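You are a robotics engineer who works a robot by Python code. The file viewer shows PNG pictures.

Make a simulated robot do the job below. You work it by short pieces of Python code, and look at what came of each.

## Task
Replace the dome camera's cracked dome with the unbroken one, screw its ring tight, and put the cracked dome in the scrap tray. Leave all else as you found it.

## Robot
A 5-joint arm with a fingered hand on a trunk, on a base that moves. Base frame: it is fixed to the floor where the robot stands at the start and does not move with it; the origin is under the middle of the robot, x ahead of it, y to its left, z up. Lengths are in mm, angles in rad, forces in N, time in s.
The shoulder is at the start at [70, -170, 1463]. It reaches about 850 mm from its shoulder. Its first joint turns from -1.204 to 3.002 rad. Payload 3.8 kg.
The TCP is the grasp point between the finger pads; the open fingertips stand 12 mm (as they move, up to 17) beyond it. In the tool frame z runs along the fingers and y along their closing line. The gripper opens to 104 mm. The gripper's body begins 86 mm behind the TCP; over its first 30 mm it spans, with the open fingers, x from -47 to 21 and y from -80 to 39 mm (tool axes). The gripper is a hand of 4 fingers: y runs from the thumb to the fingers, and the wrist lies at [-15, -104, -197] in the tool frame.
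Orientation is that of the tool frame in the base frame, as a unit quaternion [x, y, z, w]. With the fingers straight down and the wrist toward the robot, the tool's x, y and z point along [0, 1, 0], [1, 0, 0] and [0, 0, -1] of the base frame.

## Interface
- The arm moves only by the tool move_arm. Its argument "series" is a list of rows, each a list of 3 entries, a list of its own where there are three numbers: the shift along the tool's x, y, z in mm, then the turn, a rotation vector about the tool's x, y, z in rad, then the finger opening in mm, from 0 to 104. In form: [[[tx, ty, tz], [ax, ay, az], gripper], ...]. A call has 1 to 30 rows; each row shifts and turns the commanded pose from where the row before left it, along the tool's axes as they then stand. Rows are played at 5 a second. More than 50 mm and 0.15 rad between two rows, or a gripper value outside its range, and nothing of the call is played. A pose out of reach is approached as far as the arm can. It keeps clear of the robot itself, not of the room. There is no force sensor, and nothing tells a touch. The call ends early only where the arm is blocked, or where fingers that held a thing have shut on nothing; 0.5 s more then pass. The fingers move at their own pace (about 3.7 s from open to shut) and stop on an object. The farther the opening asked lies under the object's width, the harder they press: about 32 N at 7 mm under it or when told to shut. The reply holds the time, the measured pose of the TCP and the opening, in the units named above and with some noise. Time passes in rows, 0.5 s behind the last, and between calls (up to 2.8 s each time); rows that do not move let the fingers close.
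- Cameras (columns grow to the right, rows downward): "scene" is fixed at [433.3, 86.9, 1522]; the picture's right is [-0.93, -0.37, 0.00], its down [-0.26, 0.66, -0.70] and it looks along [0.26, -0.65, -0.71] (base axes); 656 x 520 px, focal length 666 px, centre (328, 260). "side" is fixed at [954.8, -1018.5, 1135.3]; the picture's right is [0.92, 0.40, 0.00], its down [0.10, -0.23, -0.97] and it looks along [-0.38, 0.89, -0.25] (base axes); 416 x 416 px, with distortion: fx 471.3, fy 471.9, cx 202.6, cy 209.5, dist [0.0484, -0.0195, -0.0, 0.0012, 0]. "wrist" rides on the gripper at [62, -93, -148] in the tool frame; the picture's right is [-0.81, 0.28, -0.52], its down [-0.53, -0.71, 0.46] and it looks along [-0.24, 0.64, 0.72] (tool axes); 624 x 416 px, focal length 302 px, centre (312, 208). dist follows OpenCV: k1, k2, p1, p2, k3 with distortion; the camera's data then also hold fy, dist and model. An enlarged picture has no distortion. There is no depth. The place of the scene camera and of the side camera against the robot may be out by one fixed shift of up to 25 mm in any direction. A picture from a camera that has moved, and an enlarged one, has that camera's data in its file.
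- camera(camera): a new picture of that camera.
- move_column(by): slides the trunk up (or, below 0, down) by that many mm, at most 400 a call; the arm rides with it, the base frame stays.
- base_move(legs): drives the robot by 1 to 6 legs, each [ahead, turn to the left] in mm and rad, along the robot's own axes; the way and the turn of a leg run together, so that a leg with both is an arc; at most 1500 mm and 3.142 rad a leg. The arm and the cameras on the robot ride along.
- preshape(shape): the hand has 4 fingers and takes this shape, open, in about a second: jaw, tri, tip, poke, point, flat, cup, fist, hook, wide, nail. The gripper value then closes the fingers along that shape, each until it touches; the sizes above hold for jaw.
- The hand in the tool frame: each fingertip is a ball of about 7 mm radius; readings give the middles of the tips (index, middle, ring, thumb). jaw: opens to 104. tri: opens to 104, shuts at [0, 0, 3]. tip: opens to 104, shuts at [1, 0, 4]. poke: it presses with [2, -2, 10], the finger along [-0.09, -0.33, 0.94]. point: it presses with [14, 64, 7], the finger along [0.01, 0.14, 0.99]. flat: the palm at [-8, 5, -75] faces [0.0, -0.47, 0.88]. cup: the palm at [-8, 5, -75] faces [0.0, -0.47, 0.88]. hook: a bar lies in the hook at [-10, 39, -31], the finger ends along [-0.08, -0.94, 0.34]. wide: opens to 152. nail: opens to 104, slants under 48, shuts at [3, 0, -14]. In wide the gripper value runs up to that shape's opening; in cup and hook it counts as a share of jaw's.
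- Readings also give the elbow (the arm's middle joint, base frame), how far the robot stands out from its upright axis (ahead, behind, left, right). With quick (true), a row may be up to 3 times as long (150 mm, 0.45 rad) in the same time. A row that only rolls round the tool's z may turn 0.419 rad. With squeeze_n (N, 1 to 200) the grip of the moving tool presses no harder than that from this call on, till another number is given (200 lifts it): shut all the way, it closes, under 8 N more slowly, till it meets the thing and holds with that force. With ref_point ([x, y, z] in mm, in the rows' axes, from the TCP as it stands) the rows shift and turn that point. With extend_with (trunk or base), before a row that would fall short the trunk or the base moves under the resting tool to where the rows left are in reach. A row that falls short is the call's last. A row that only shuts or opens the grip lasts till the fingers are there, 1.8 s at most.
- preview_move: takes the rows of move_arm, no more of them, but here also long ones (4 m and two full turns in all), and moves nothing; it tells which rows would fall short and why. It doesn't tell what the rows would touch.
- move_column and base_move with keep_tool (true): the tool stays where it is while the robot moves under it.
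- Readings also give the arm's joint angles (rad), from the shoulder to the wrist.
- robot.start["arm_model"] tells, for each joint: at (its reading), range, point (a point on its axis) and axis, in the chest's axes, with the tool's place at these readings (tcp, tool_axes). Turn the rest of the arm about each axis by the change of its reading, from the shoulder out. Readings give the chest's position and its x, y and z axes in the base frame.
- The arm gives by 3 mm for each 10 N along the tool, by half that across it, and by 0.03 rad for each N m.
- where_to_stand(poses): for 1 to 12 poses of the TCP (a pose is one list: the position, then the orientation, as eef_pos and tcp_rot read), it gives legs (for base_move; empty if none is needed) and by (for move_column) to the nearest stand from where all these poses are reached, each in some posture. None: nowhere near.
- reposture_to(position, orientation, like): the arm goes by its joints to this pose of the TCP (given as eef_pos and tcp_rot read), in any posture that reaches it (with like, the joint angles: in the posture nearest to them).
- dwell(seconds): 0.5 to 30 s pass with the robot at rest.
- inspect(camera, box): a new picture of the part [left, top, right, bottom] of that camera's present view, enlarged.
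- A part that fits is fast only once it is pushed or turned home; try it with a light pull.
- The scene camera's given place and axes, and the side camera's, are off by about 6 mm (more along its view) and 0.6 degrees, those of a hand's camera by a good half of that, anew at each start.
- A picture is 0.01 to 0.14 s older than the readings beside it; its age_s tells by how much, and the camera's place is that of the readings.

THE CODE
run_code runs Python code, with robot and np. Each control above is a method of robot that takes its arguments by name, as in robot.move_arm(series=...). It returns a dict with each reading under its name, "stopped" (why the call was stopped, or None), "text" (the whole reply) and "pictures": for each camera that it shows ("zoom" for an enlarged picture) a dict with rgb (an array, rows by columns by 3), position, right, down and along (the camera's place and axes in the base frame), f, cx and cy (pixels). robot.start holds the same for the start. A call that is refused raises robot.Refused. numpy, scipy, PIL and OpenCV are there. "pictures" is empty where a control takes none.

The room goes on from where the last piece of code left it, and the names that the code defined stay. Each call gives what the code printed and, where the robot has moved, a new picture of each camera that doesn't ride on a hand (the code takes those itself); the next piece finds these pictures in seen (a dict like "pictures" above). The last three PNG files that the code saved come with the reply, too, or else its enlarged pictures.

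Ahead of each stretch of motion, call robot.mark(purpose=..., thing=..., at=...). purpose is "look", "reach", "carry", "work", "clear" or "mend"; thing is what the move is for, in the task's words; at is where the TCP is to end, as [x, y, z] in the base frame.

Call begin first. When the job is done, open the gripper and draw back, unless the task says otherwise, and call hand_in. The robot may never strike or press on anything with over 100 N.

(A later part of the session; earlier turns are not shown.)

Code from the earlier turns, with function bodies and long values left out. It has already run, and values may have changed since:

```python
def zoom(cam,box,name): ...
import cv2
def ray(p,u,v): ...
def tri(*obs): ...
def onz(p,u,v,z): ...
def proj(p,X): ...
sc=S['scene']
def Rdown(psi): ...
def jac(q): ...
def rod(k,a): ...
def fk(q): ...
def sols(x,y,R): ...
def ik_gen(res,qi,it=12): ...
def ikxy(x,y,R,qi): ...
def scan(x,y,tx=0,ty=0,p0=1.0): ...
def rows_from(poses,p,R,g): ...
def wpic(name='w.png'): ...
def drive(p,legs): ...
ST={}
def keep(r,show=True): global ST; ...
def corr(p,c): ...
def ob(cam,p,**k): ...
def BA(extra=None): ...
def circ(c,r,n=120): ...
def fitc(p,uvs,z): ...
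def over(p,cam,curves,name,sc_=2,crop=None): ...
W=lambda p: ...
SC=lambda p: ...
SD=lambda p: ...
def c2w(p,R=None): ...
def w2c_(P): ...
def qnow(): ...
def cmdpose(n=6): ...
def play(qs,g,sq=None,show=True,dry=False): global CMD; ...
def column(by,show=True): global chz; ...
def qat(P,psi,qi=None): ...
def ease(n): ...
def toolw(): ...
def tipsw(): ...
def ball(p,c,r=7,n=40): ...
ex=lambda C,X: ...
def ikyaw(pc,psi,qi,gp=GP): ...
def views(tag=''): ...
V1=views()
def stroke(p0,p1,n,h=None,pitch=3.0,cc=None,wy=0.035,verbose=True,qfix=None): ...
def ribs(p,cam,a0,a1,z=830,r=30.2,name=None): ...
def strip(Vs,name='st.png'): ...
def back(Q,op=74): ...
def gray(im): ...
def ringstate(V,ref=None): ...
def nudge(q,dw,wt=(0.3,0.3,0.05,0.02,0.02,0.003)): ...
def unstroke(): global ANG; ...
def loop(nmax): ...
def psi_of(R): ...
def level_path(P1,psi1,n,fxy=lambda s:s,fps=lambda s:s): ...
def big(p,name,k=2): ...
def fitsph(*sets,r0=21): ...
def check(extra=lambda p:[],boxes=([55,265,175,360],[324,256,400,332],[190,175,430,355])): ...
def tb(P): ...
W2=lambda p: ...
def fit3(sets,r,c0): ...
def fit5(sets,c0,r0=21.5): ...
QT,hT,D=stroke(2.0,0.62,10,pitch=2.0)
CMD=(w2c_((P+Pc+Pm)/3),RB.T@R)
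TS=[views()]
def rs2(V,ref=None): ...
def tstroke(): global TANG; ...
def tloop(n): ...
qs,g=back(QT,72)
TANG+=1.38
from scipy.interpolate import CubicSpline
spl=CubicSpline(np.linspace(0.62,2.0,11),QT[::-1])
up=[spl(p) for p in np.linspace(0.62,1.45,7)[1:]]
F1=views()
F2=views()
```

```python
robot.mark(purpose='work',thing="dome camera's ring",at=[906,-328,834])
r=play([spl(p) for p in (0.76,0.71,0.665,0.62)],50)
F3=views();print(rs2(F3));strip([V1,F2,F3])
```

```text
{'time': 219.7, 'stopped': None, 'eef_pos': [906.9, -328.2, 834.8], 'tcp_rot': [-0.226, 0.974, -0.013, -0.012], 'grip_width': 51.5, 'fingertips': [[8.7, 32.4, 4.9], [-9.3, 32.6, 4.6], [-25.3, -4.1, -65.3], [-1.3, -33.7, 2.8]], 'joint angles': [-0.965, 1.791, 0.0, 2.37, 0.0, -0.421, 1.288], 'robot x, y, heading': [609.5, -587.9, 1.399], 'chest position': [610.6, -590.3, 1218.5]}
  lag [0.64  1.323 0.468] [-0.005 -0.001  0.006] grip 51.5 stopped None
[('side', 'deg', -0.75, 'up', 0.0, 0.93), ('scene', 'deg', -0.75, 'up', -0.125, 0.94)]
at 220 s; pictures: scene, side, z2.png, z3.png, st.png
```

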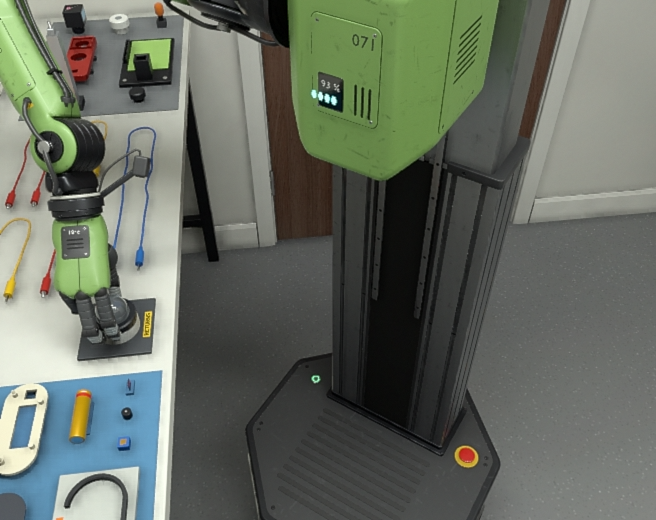

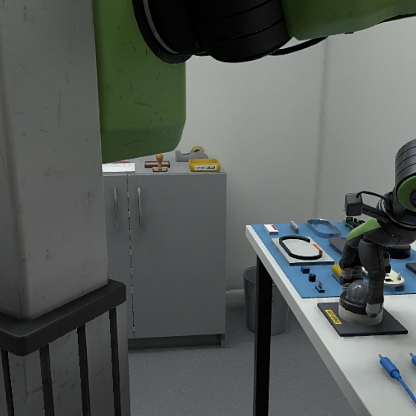

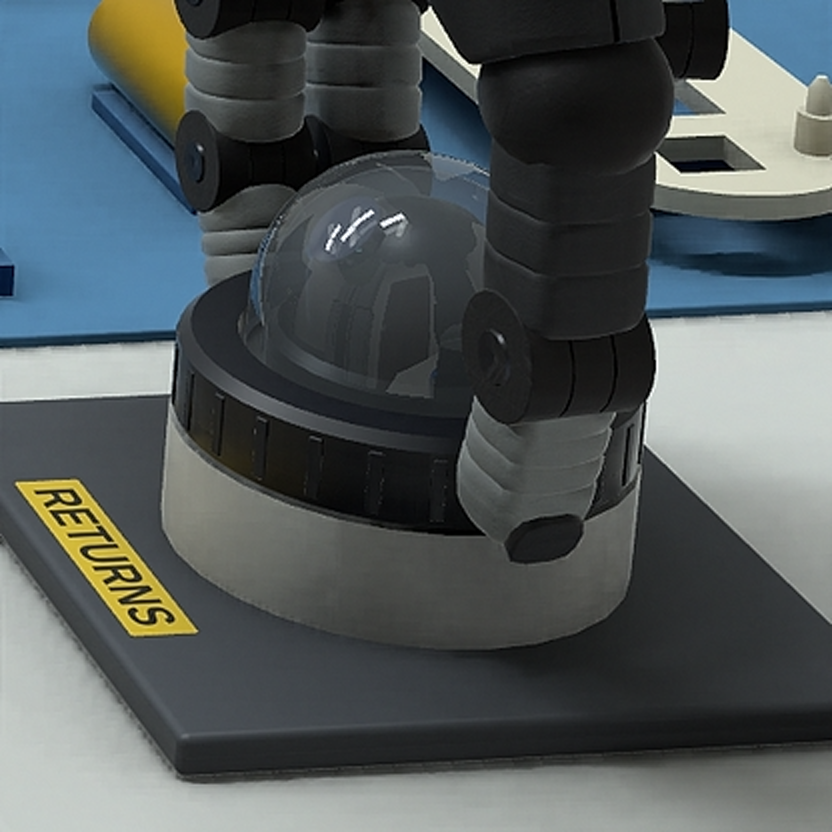

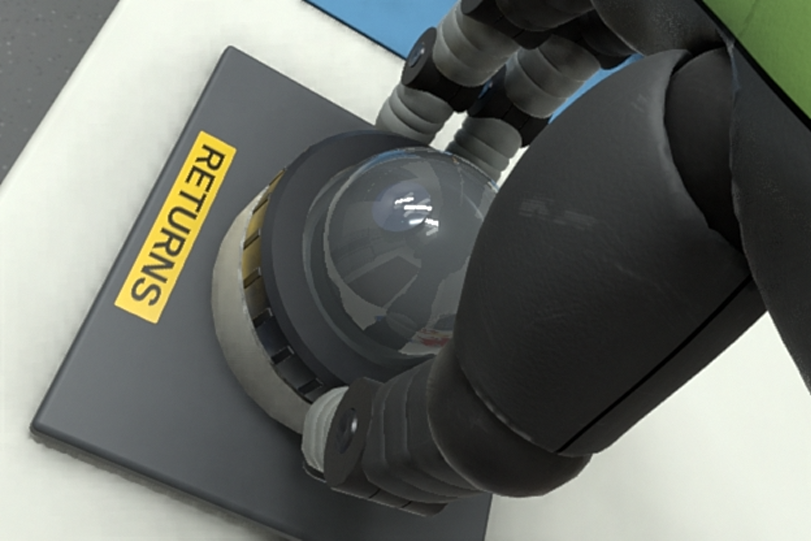

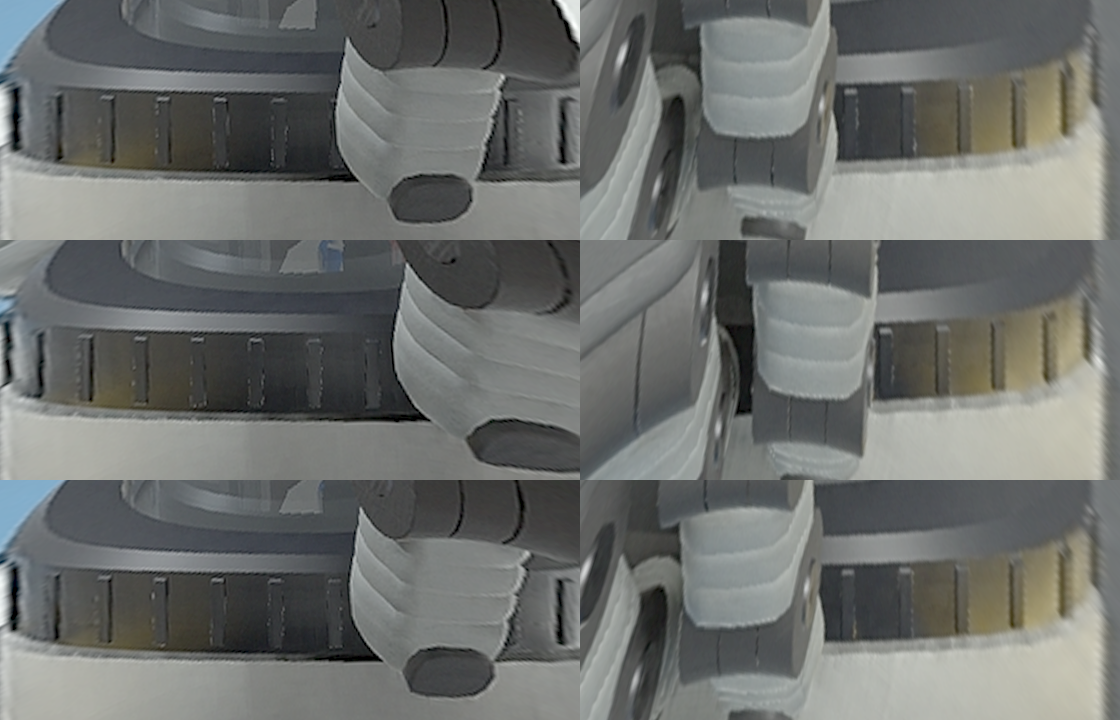

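```python
QE,_,D=stroke(0.62,0.52,3,h=hT,pitch=0,qfix=QT[-1])
robot.mark(purpose='work',thing="dome camera's ring",at=[906,-328,835])
r=play(QE[1:],50)
F4=views();print(rs2(F4));strip([V1,F3,F4])
```

```text
(0.62, 0.52) h -384.6 grip [-0.243 -0.727 -0.684  0.015  0.024 -0.001] 
    min [-0.182 -0.334 -0.473 -0.01   0.    -0.   ] max [0.    0.    0.    0.    0.025 0.   ]
{'time': 220.6, 'stopped': None, 'eef_pos': [907.9, -327.8, 833.8], 'tcp_rot': [-0.176, 0.984, -0.007, -0.024], 'grip_width': 52.0, 'fingertips': [[9.5, 34.0, 3.6], [-9.3, 32.6, 4.6], [-25.3, -4.1, -65.3], [-0.5, -34.0, 2.9]], 'joint angles': [-0.958, 1.73, 0.0, 2.382, 0.0, -0.466, 1.328], 'robot x, y, heading': [609.5, -587.9, 1.399], 'chest position': [610.3, -590.4, 1218.6]}
  lag [ 1.388  0.762 -0.686] [-0.    -0.001  0.005] grip 52.0 stopped None
[('side', 'deg', -5.25, 'up', 0.0, 0.94), ('scene', 'deg', -5.25, 'up', -0.25, 0.89)]
at 221 s; pictures: scene, side, z2.png, z3.png, st.png
```

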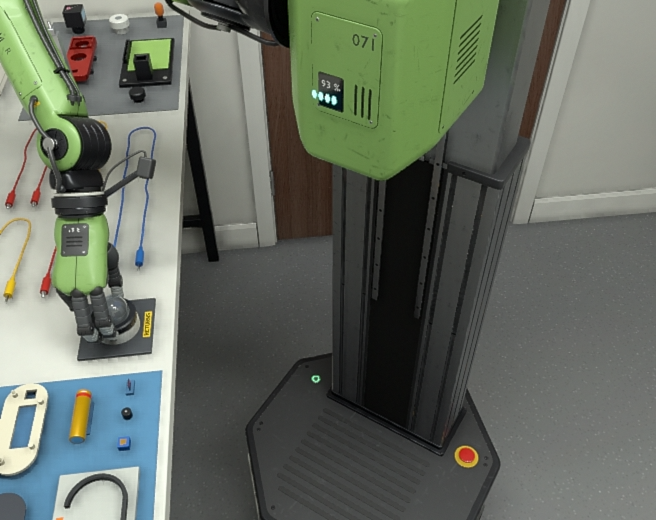

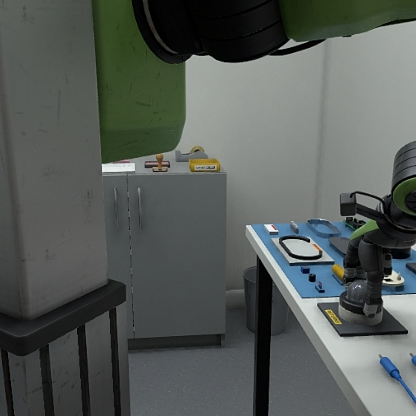

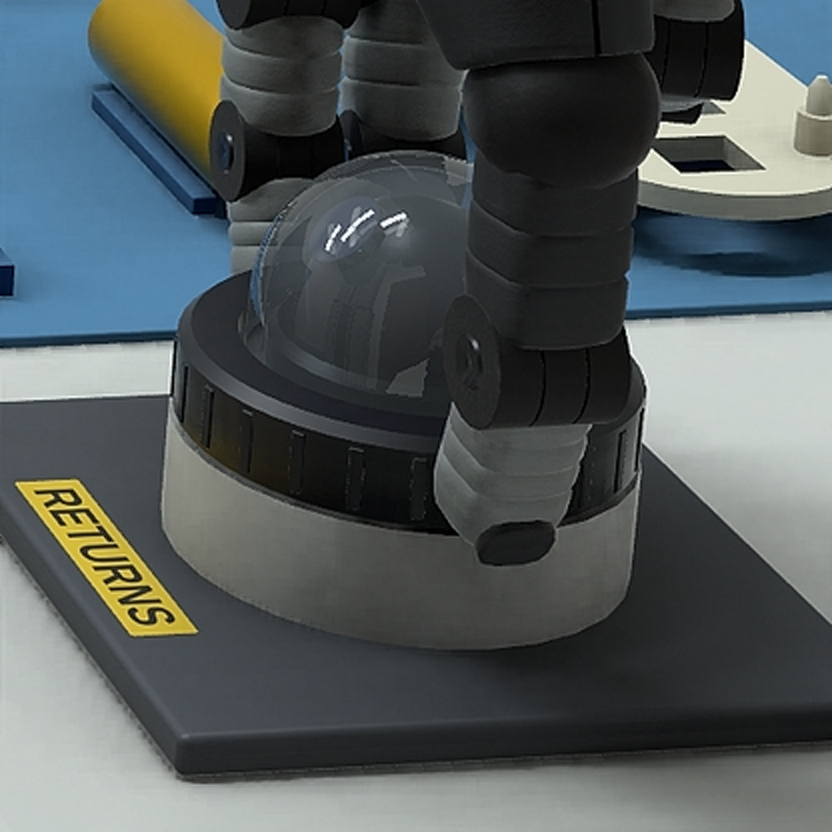

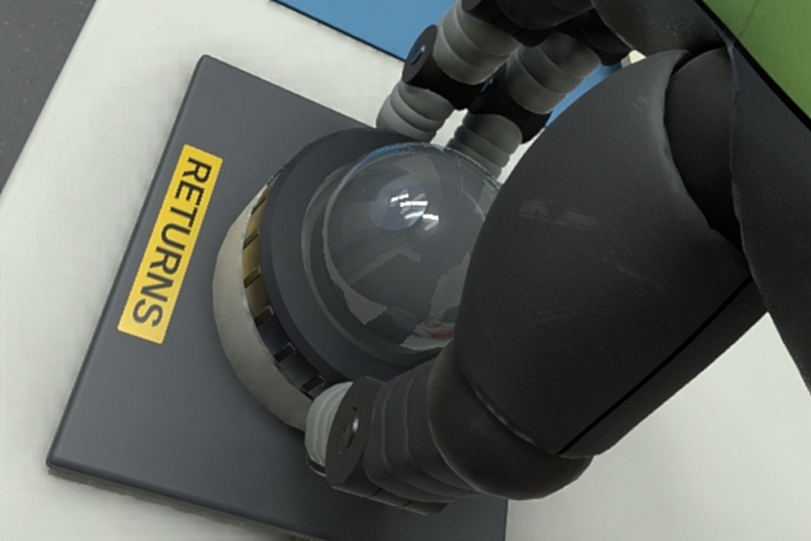

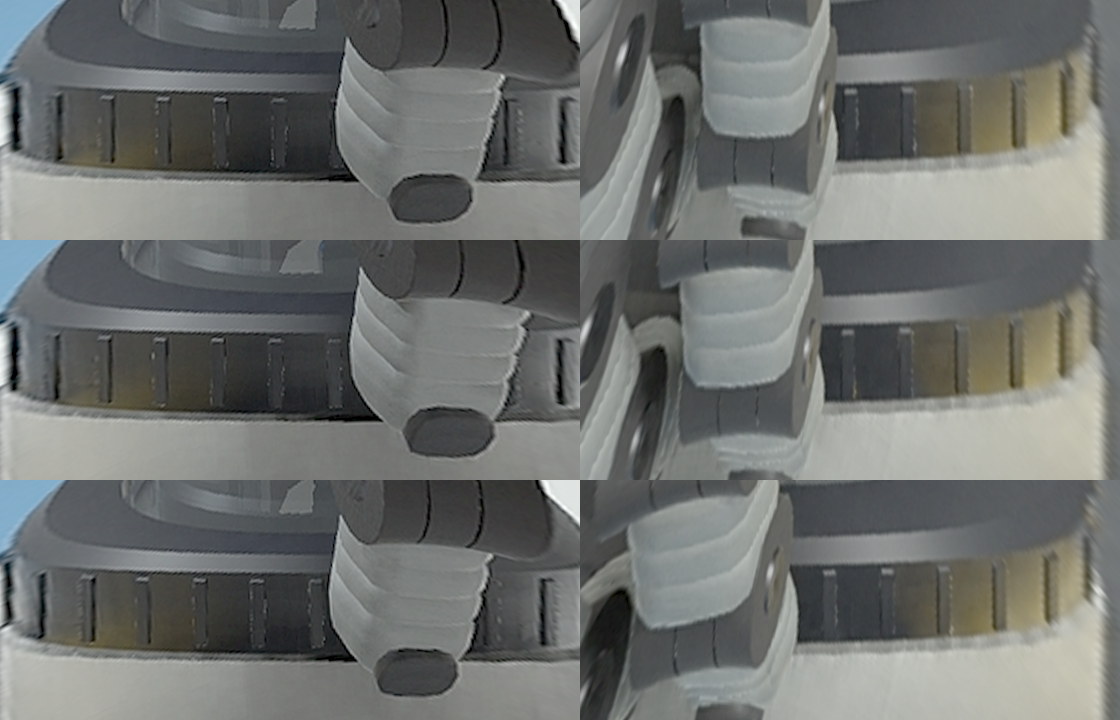

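```python
def rs3(V,ref=None):
    ref=V1 if ref is None else ref;out=[]
    for i,cam,a0,a1,x0,x1,y0,y1 in ((1,'side',-160,-15,135,300,84,168),(0,'scene',80,215,300,420,66,154)):
        A=gray(ribs(ref[i],cam,a0,a1));B=gray(ribs(V[i],cam,a0,a1))
        hp=lambda X:X-cv2.GaussianBlur(X,(0,0),6)
        M=cv2.matchTemplate(hp(B)[:y1+20,x0-33:x1+33],hp(A)[y0:y1,x0:x1],cv2.TM_CCOEFF_NORMED)
        _,mx,_,(x,y)=cv2.minMaxLoc(M[1:-1,1:-1]);x+=1;y+=1
        pk=lambda a,b,c:0.5*(a-c)/(a-2*b+c)
        out+=[(x+pk(*M[y,x-1:x+2])-33)/4*15/14.4,(y0-y-pk(*M[y-1:y+2,x]))/8]
    return np.array(out)
for n,V in (('ts',TS[-1]),('F1',F1),('F2',F2),('F3',F3),('F4',F4)): print(n,rs3(V))
QF,_,D=stroke(0.52,0.42,3,h=hT,pitch=0,qfix=QE[-1])
robot.mark(purpose='work',thing="dome camera's ring",at=[906,-328,835])
r=play(QF[1:],50)
F5=views();print('F5',rs3(F5));strip([V1,F4,F5])
```

```text
ts [-1.241  0.198 -1.223  0.139]
F1 [ 1.028  0.015  1.053 -0.06 ]
F2 [-5.854  0.039 -5.749 -0.162]
F3 [-0.747 -0.061 -0.67  -0.085]
F4 [-5.401 -0.037 -5.455 -0.194]
(0.52, 0.42) h -384.6 grip [-0.397 -1.019 -1.2    0.004  0.05  -0.001] 
    min [-0.212 -0.312 -0.449 -0.011  0.    -0.   ] max [0.    0.    0.    0.    0.028 0.   ]
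{'time': 221.7, 'stopped': None, 'eef_pos': [908.0, -328.1, 834.1], 'tcp_rot': [-0.129, 0.991, -0.004, -0.039], 'grip_width': 51.9, 'fingertips': [[9.5, 34.0, 3.6], [-9.3, 32.6, 4.6], [-25.3, -4.1, -65.3], [-0.5, -34.0, 2.9]], 'joint angles': [-0.951, 1.684, 0.0, 2.396, 0.0, -0.51, 1.381], 'robot x, y, heading': [609.5, -587.9, 1.399], 'chest position': [610.3, -590.0, 1218.6]}
  lag [ 1.025  0.715 -0.544] [-0.003 -0.001  0.008] grip 51.9 stopped None
F5 [-7.801 -0.024  5.399  0.029]
at 222 s; pictures: scene, side, z2.png, z3.png, st.png
```

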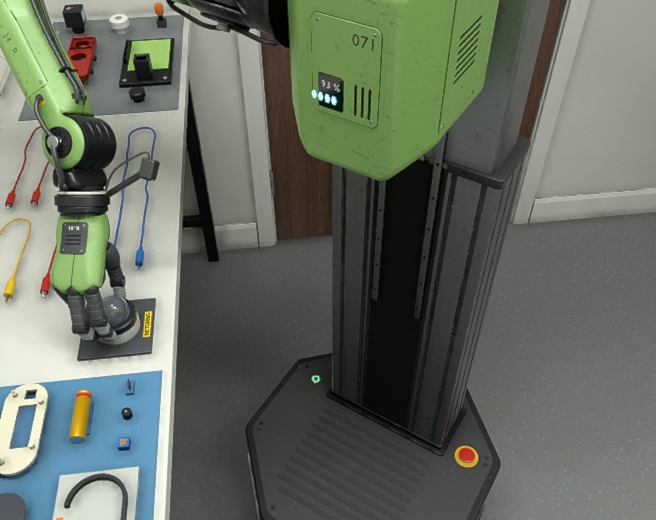

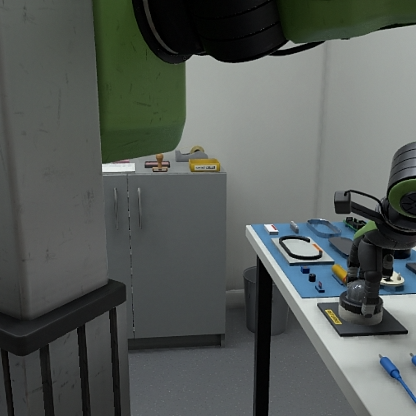

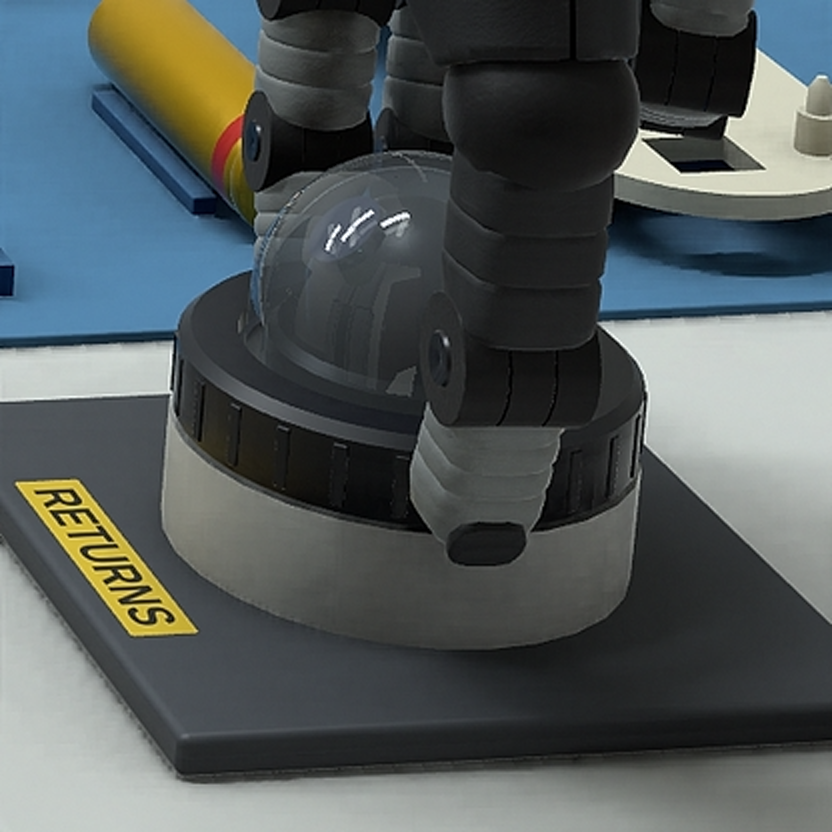

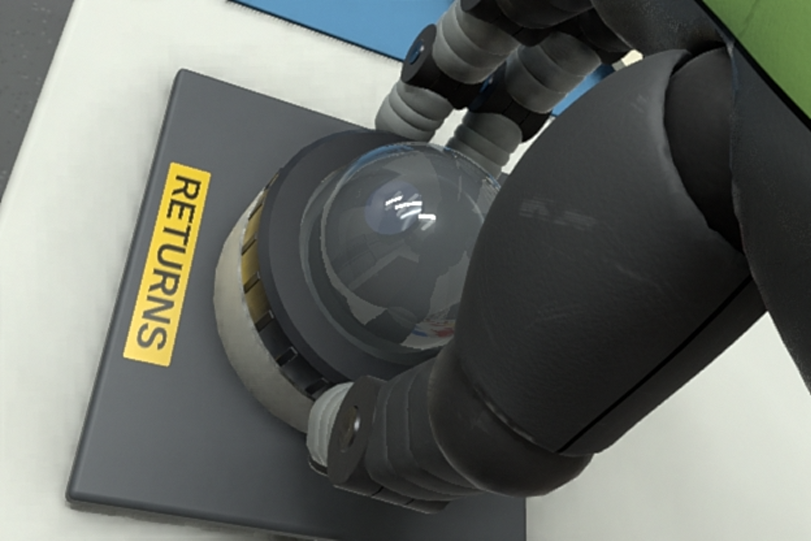

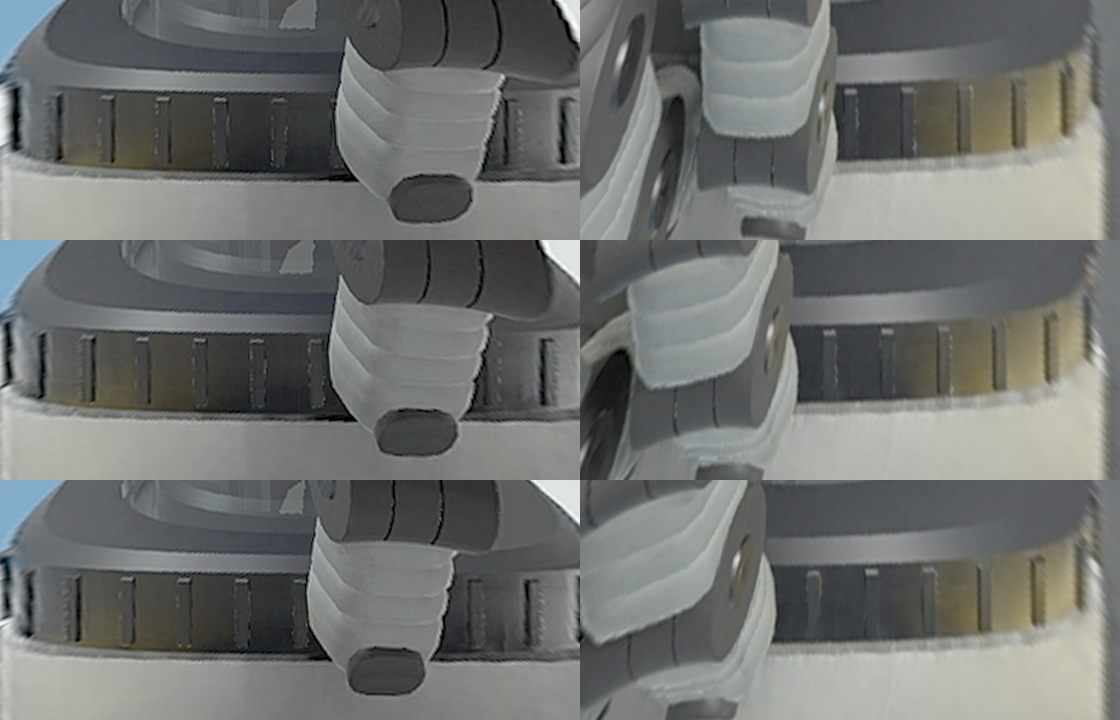

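```python
robot.mark(purpose='work',thing="dome camera's ring",at=[906,-328,834])
up=[QE[2]]+[spl(p) for p in np.linspace(0.69,1.35,6)]
r=play([CMD]+up+[fk(up[-1])[:2]],[72]*8+[50],sq=32,show=False)
G=[views()];ph=rs3(G[-1])[0];print('regripped',rs3(G[-1]))
ps=1.35
for k in range(3):
    r=play([spl(ps-0.05*j) for j in (1,2,3)],50,show=False);ps-=0.15
    G.append(views());p2=rs3(G[-1])[0];mv=(ph-p2+2)%15-2;ph=p2
    print(round(ps,2),'ring moved',mv,'of 8.6',rs3(G[-1]),ST['fingertips'])
    if mv<3.5 or ST['stopped']: break
strip(G[-4:])
```

```text
lag [0.014 0.384 0.408] [-0.002 -0.     0.004] grip 47.8 stopped None
regripped [ 5.778 -0.138 -6.842 -1.899]
  lag [-0.444 -0.543 -0.048] [0.002 0.004 0.007] grip 51.6 stopped None
1.2 ring moved 0.9630432 of 8.6 [ 4.815 -0.138 -8.106 -0.832] [[8.5, 32.3, 4.8], [-8.7, 32.1, 3.5], [-25.1, -4.1, -65.3], [-3.7, -36.4, 3.3]]
at 227 s; pictures: scene, side, z2.png, z3.png, st.png
```

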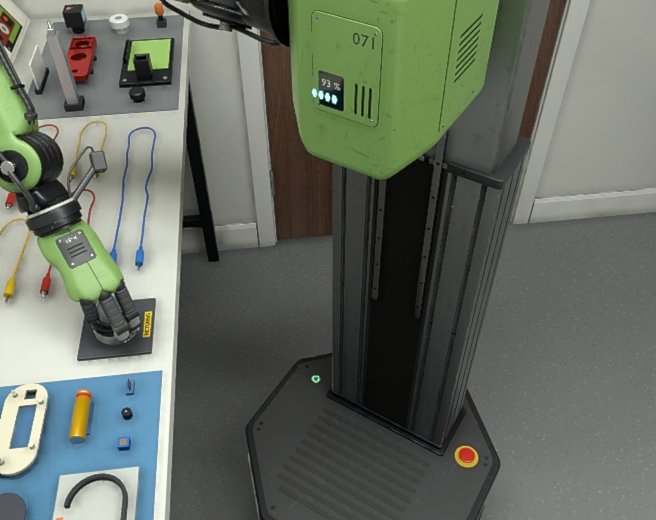

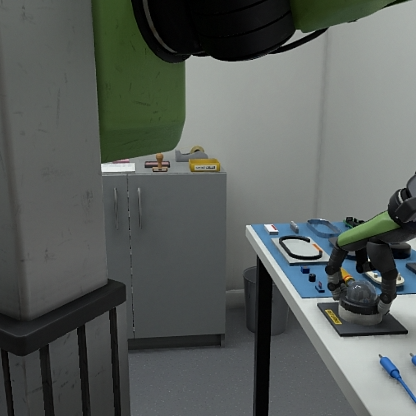

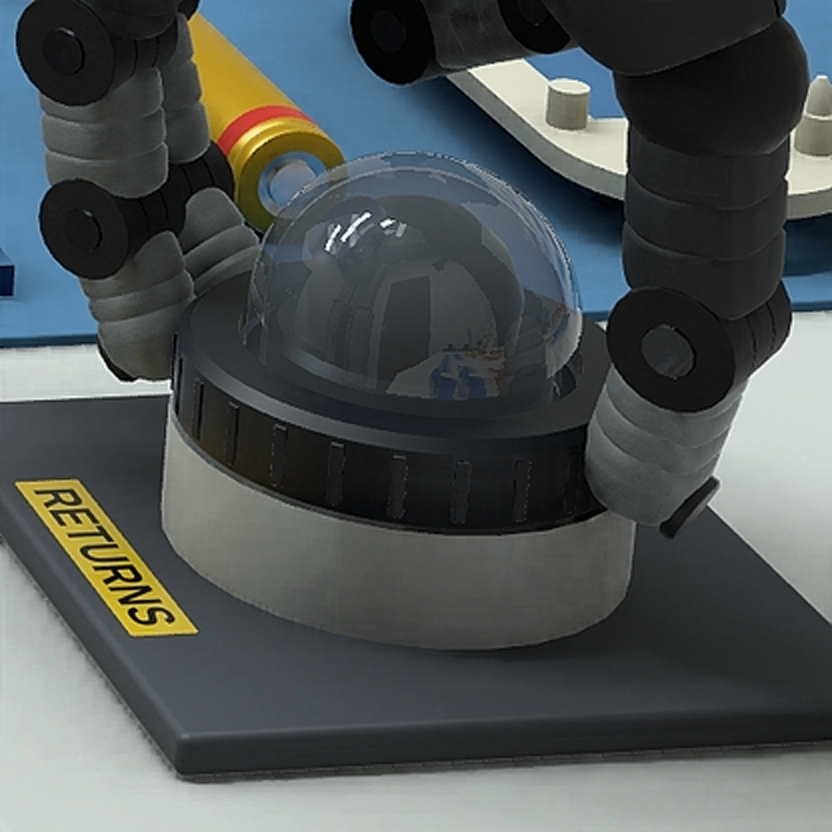

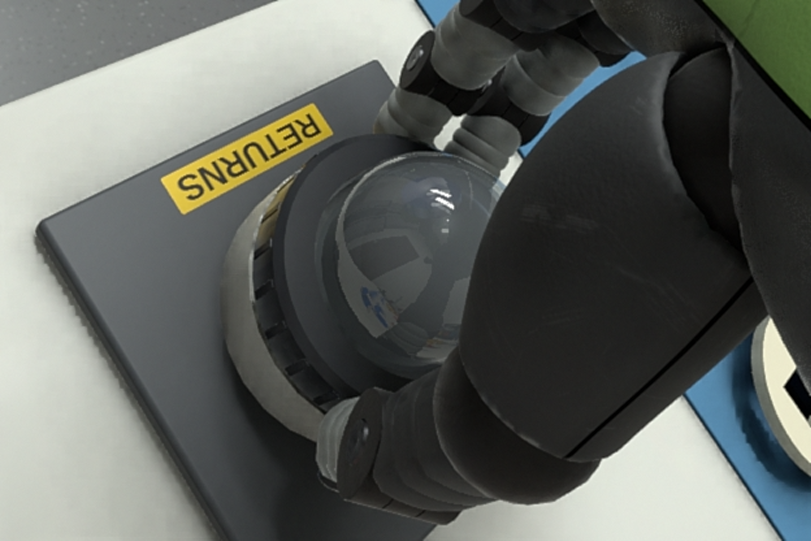

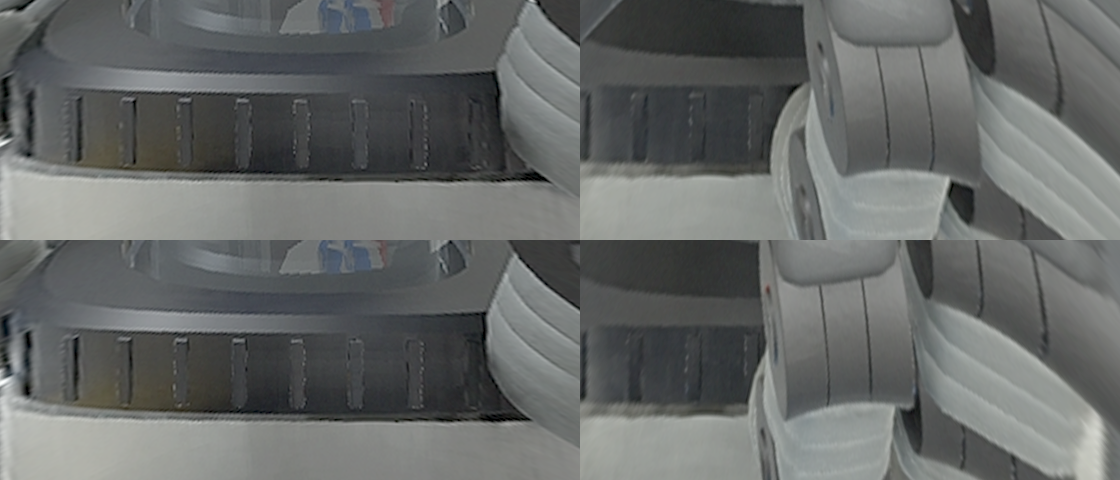

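```python
robot.mark(purpose='work',thing="dome camera's ring",at=[906,-328,834])
for k in range(3):
    r=play([spl(ps-0.04*j) for j in (1,2,3)],50,show=False);ps-=0.12
    G.append(views());p2=rs3(G[-1])[0];mv=(ph-p2+2)%15-2;ph=p2
    print(round(ps,2),'ring moved',mv,'of 6.9',rs3(G[-1]),ST['fingertips'])
    if mv<2 or ST['stopped'] or ST['fingertips'][3][0]<-7: break
strip(G[-4:])
```

```text
lag [0.477 1.236 0.668] [-0.    -0.004  0.014] grip 51.8 stopped None
1.08 ring moved 2.9953647 of 6.9 [ 1.82  -0.134  6.342  2.265] [[8.4, 31.9, 4.4], [-8.7, 32.1, 3.5], [-24.8, -5.0, -66.1], [-1.5, -36.0, 2.8]]
  lag [ 1.194  0.814 -0.257] [-0.002 -0.005  0.015] grip 51.8 stopped None
0.96 ring moved 3.3058276 of 6.9 [-1.486 -0.116 -1.495 -0.258] [[8.7, 33.3, 4.5], [-9.6, 32.3, 4.2], [-24.8, -5.0, -66.1], [-3.2, -35.0, 2.8]]
  lag [-0.161 -0.317 -0.046] [-0.002 -0.003  0.007] grip 51.8 stopped None
0.84 ring moved -0.13484049 of 6.9 [-1.351 -0.118  5.756  0.005] [[8.7, 33.3, 4.5], [-9.6, 32.3, 4.2], [-24.8, -5.0, -66.1], [-0.3, -34.7, 2.8]]
at 230 s; pictures: scene, side, z2.png, z3.png, st.png
```

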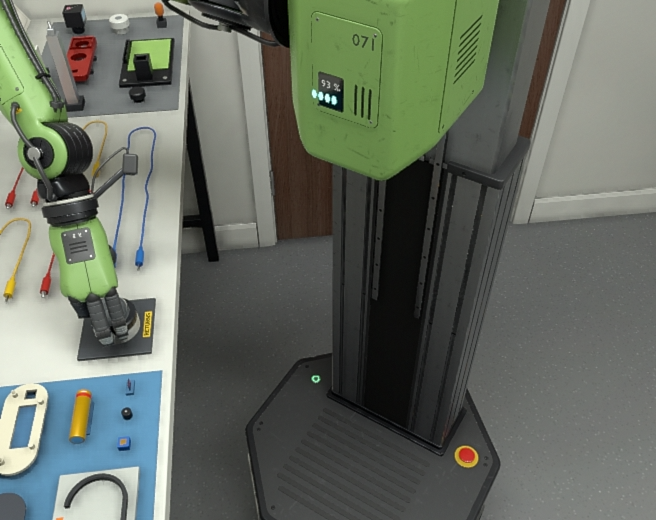

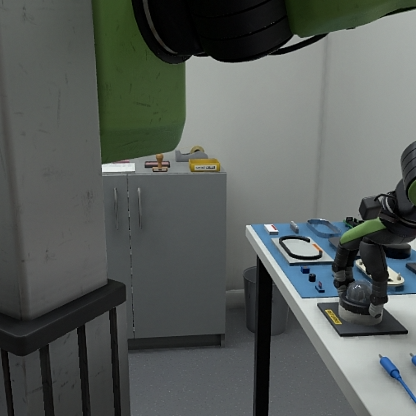

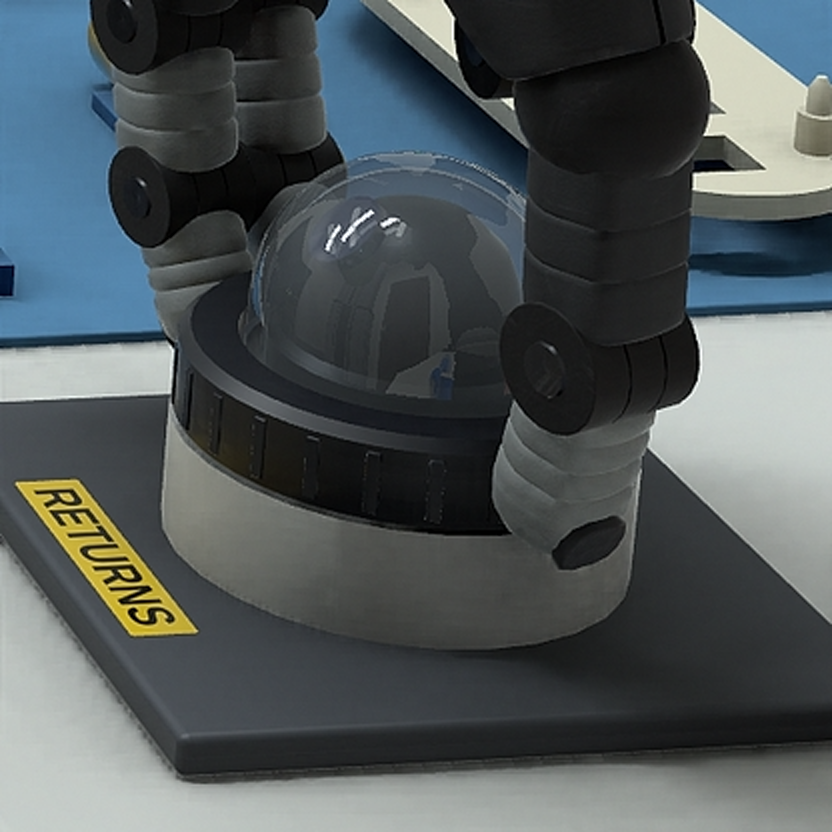

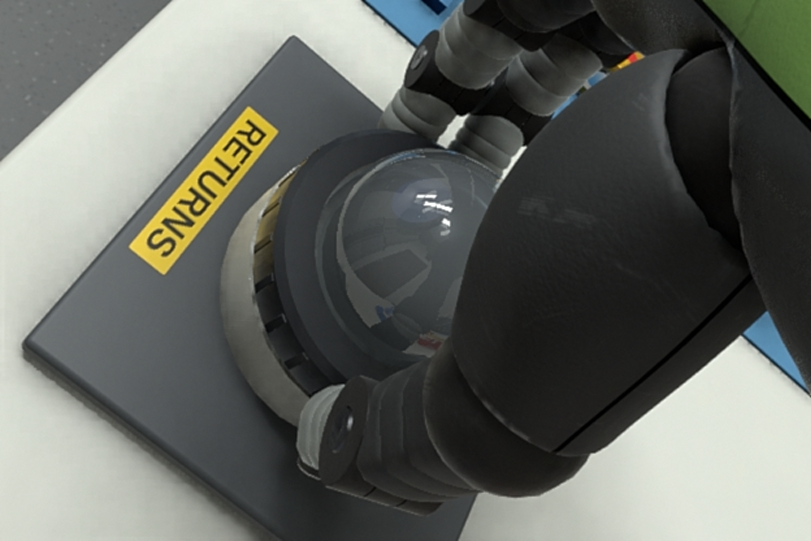

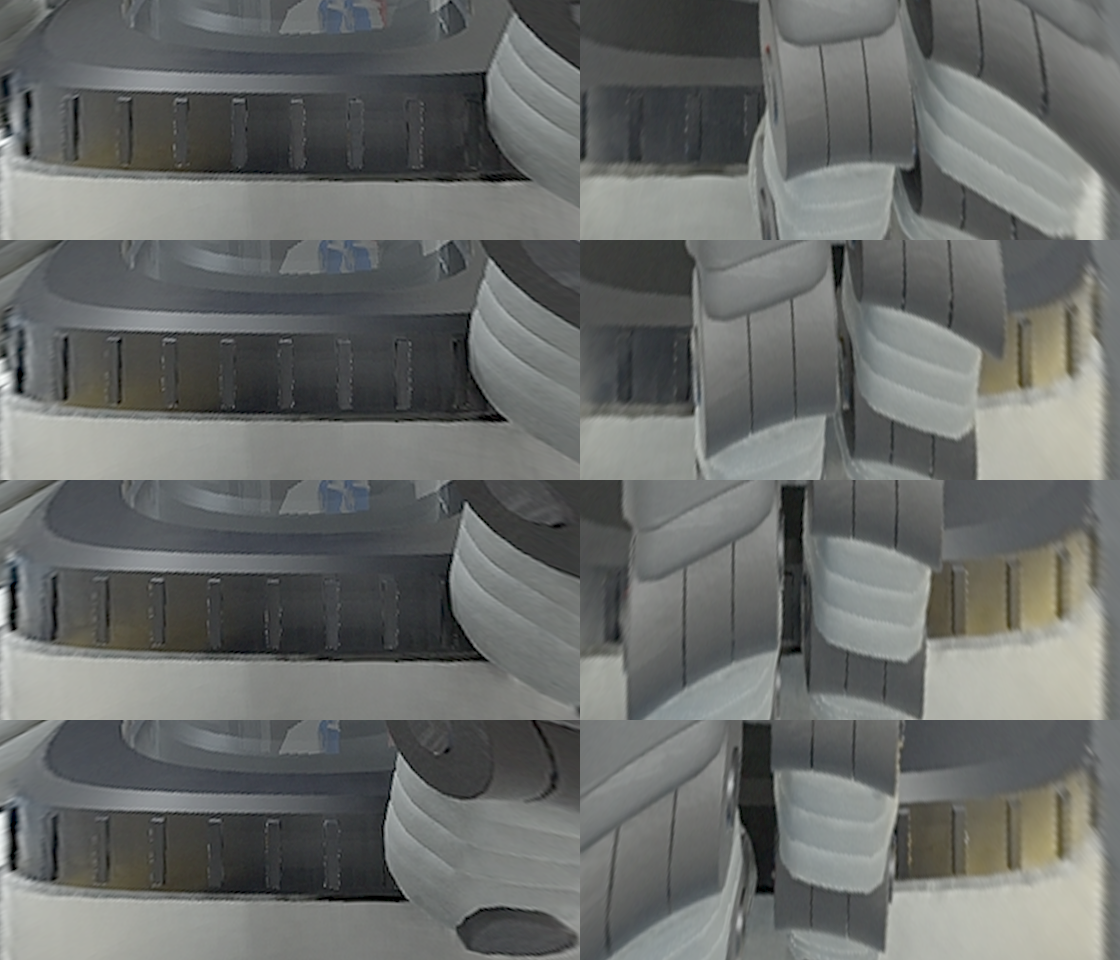

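```python
robot.mark(purpose='clear',thing="dome camera's ring",at=[906,-328,1010])
r=play([CMD],88)
r=column(178)
Z=views();print(rs3(Z))
wf=wpic(None)
a=np.hstack([sc['rgb'][:,:230],robot.camera(camera='scene')['pictures']['scene']['rgb'][:,:230]])
big({'rgb':a},'c1.png',2)
big({'rgb':np.hstack([Z[0]['rgb'][52:468],Z[1]['rgb']])},'c2.png',1.3)
big(wf,'c3.png',1.6)
```

```text
{'time': 231.1, 'stopped': None, 'eef_pos': [906.1, -327.4, 831.8], 'tcp_rot': [-0.327, 0.945, -0.017, 0.008], 'grip_width': 89.5, 'fingertips': [[6.7, 51.1, 3.8], [-8.4, 49.4, 4.0], [-24.8, -7.3, -56.8], [0.3, -52.2, 2.9]], 'joint angles': [-0.983, 1.88, 0.0, 2.33, 0.0, -0.298, 1.171], 'robot x, y, heading': [609.5, -587.9, 1.399], 'chest position': [610.8, -589.4, 1218.3]}
  lag [-0.268 -0.701 -0.117] [-0.002 -0.003 -0.001] grip 89.5 stopped None
{'time': 233.7, 'stopped': None, 'eef_pos': [905.6, -328.7, 1009.6], 'tcp_rot': [-0.329, 0.944, -0.016, 0.006], 'grip_width': 89.5, 'fingertips': [[6.7, 51.1, 3.8], [-8.4, 49.4, 4.0], [-25.1, -7.0, -56.4], [0.3, -52.2, 2.9]], 'joint angles': [-0.983, 1.88, 0.0, 2.327, 0.0, -0.291, 1.169], 'robot x, y, heading': [609.5, -587.9, 1.399], 'chest position': [610.0, -589.6, 1396.0]}
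  chz 1396.6874565423927 1396.0 [-849.0, 91.0] tcp [ 905.531 -328.343 1010.834] None
[-1.048 -0.037 -1.068 -0.083]
at 234 s; pictures: scene, side, c1.png, c2.png, c3.png
```

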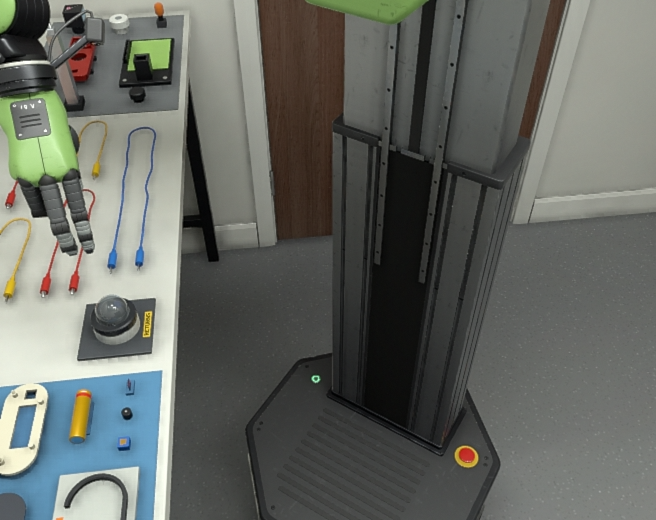

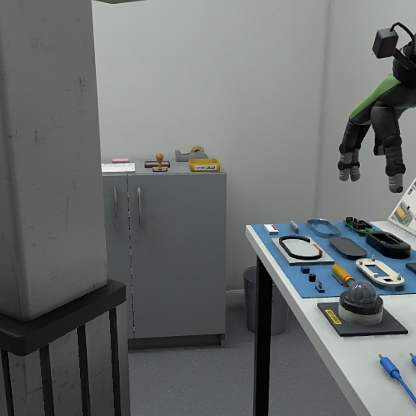

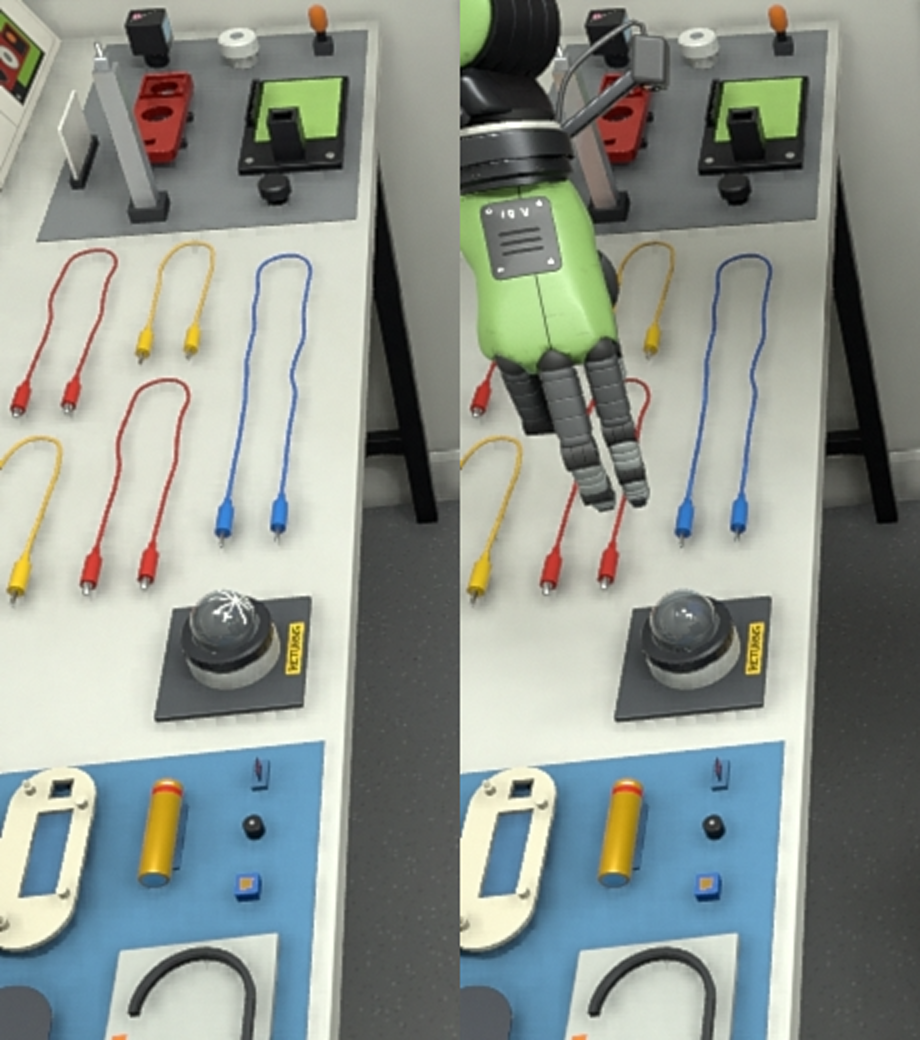

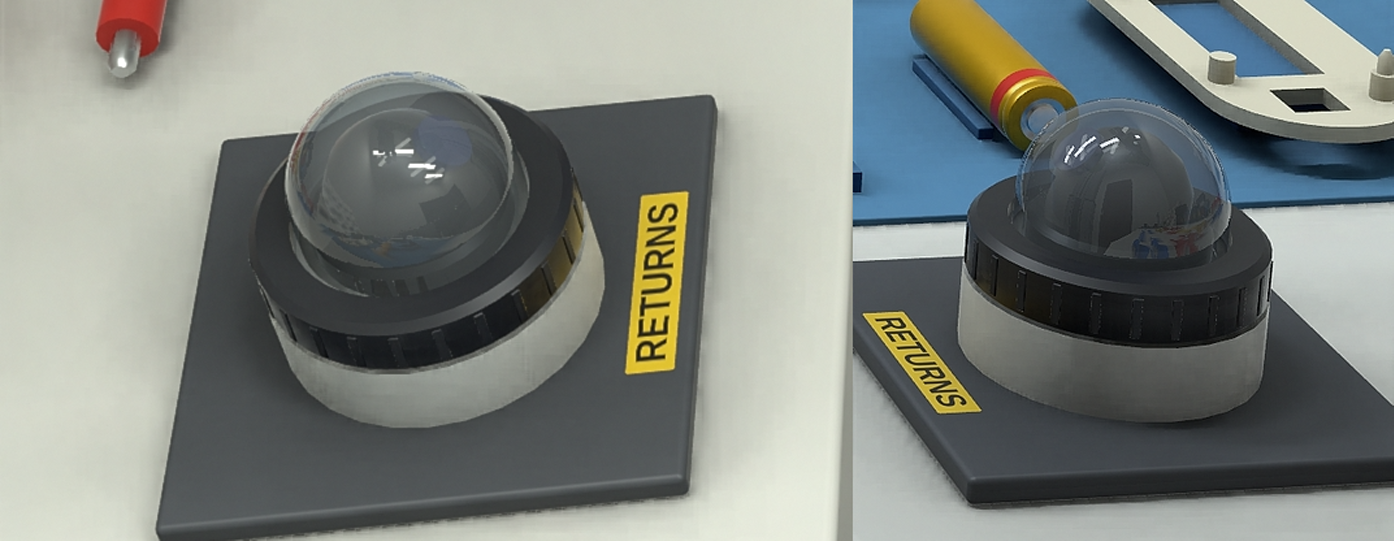

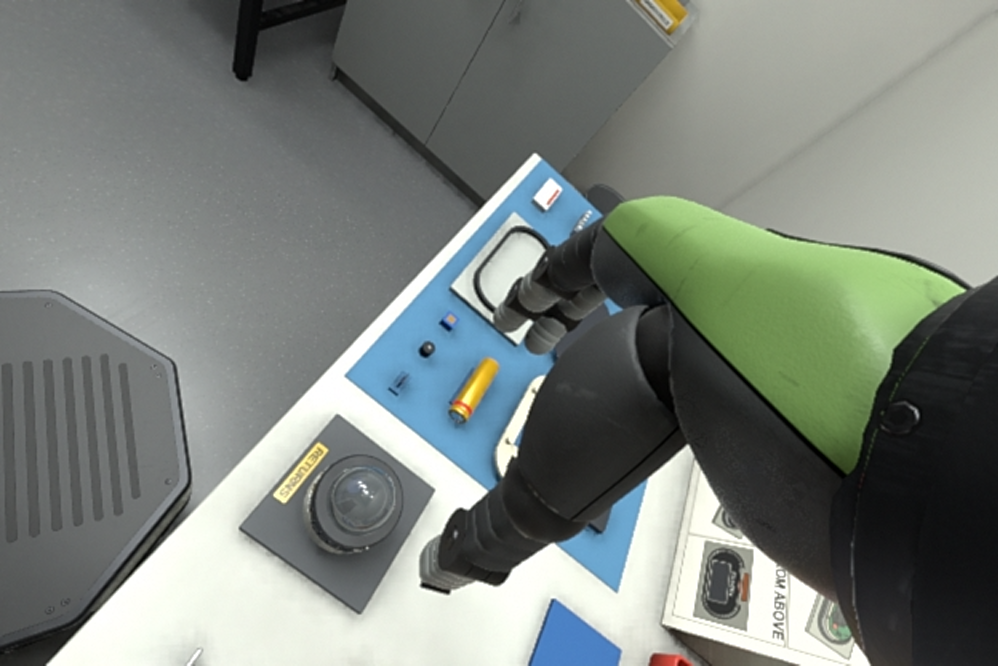

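Request:
hand_in()

```text
Handed in.
```

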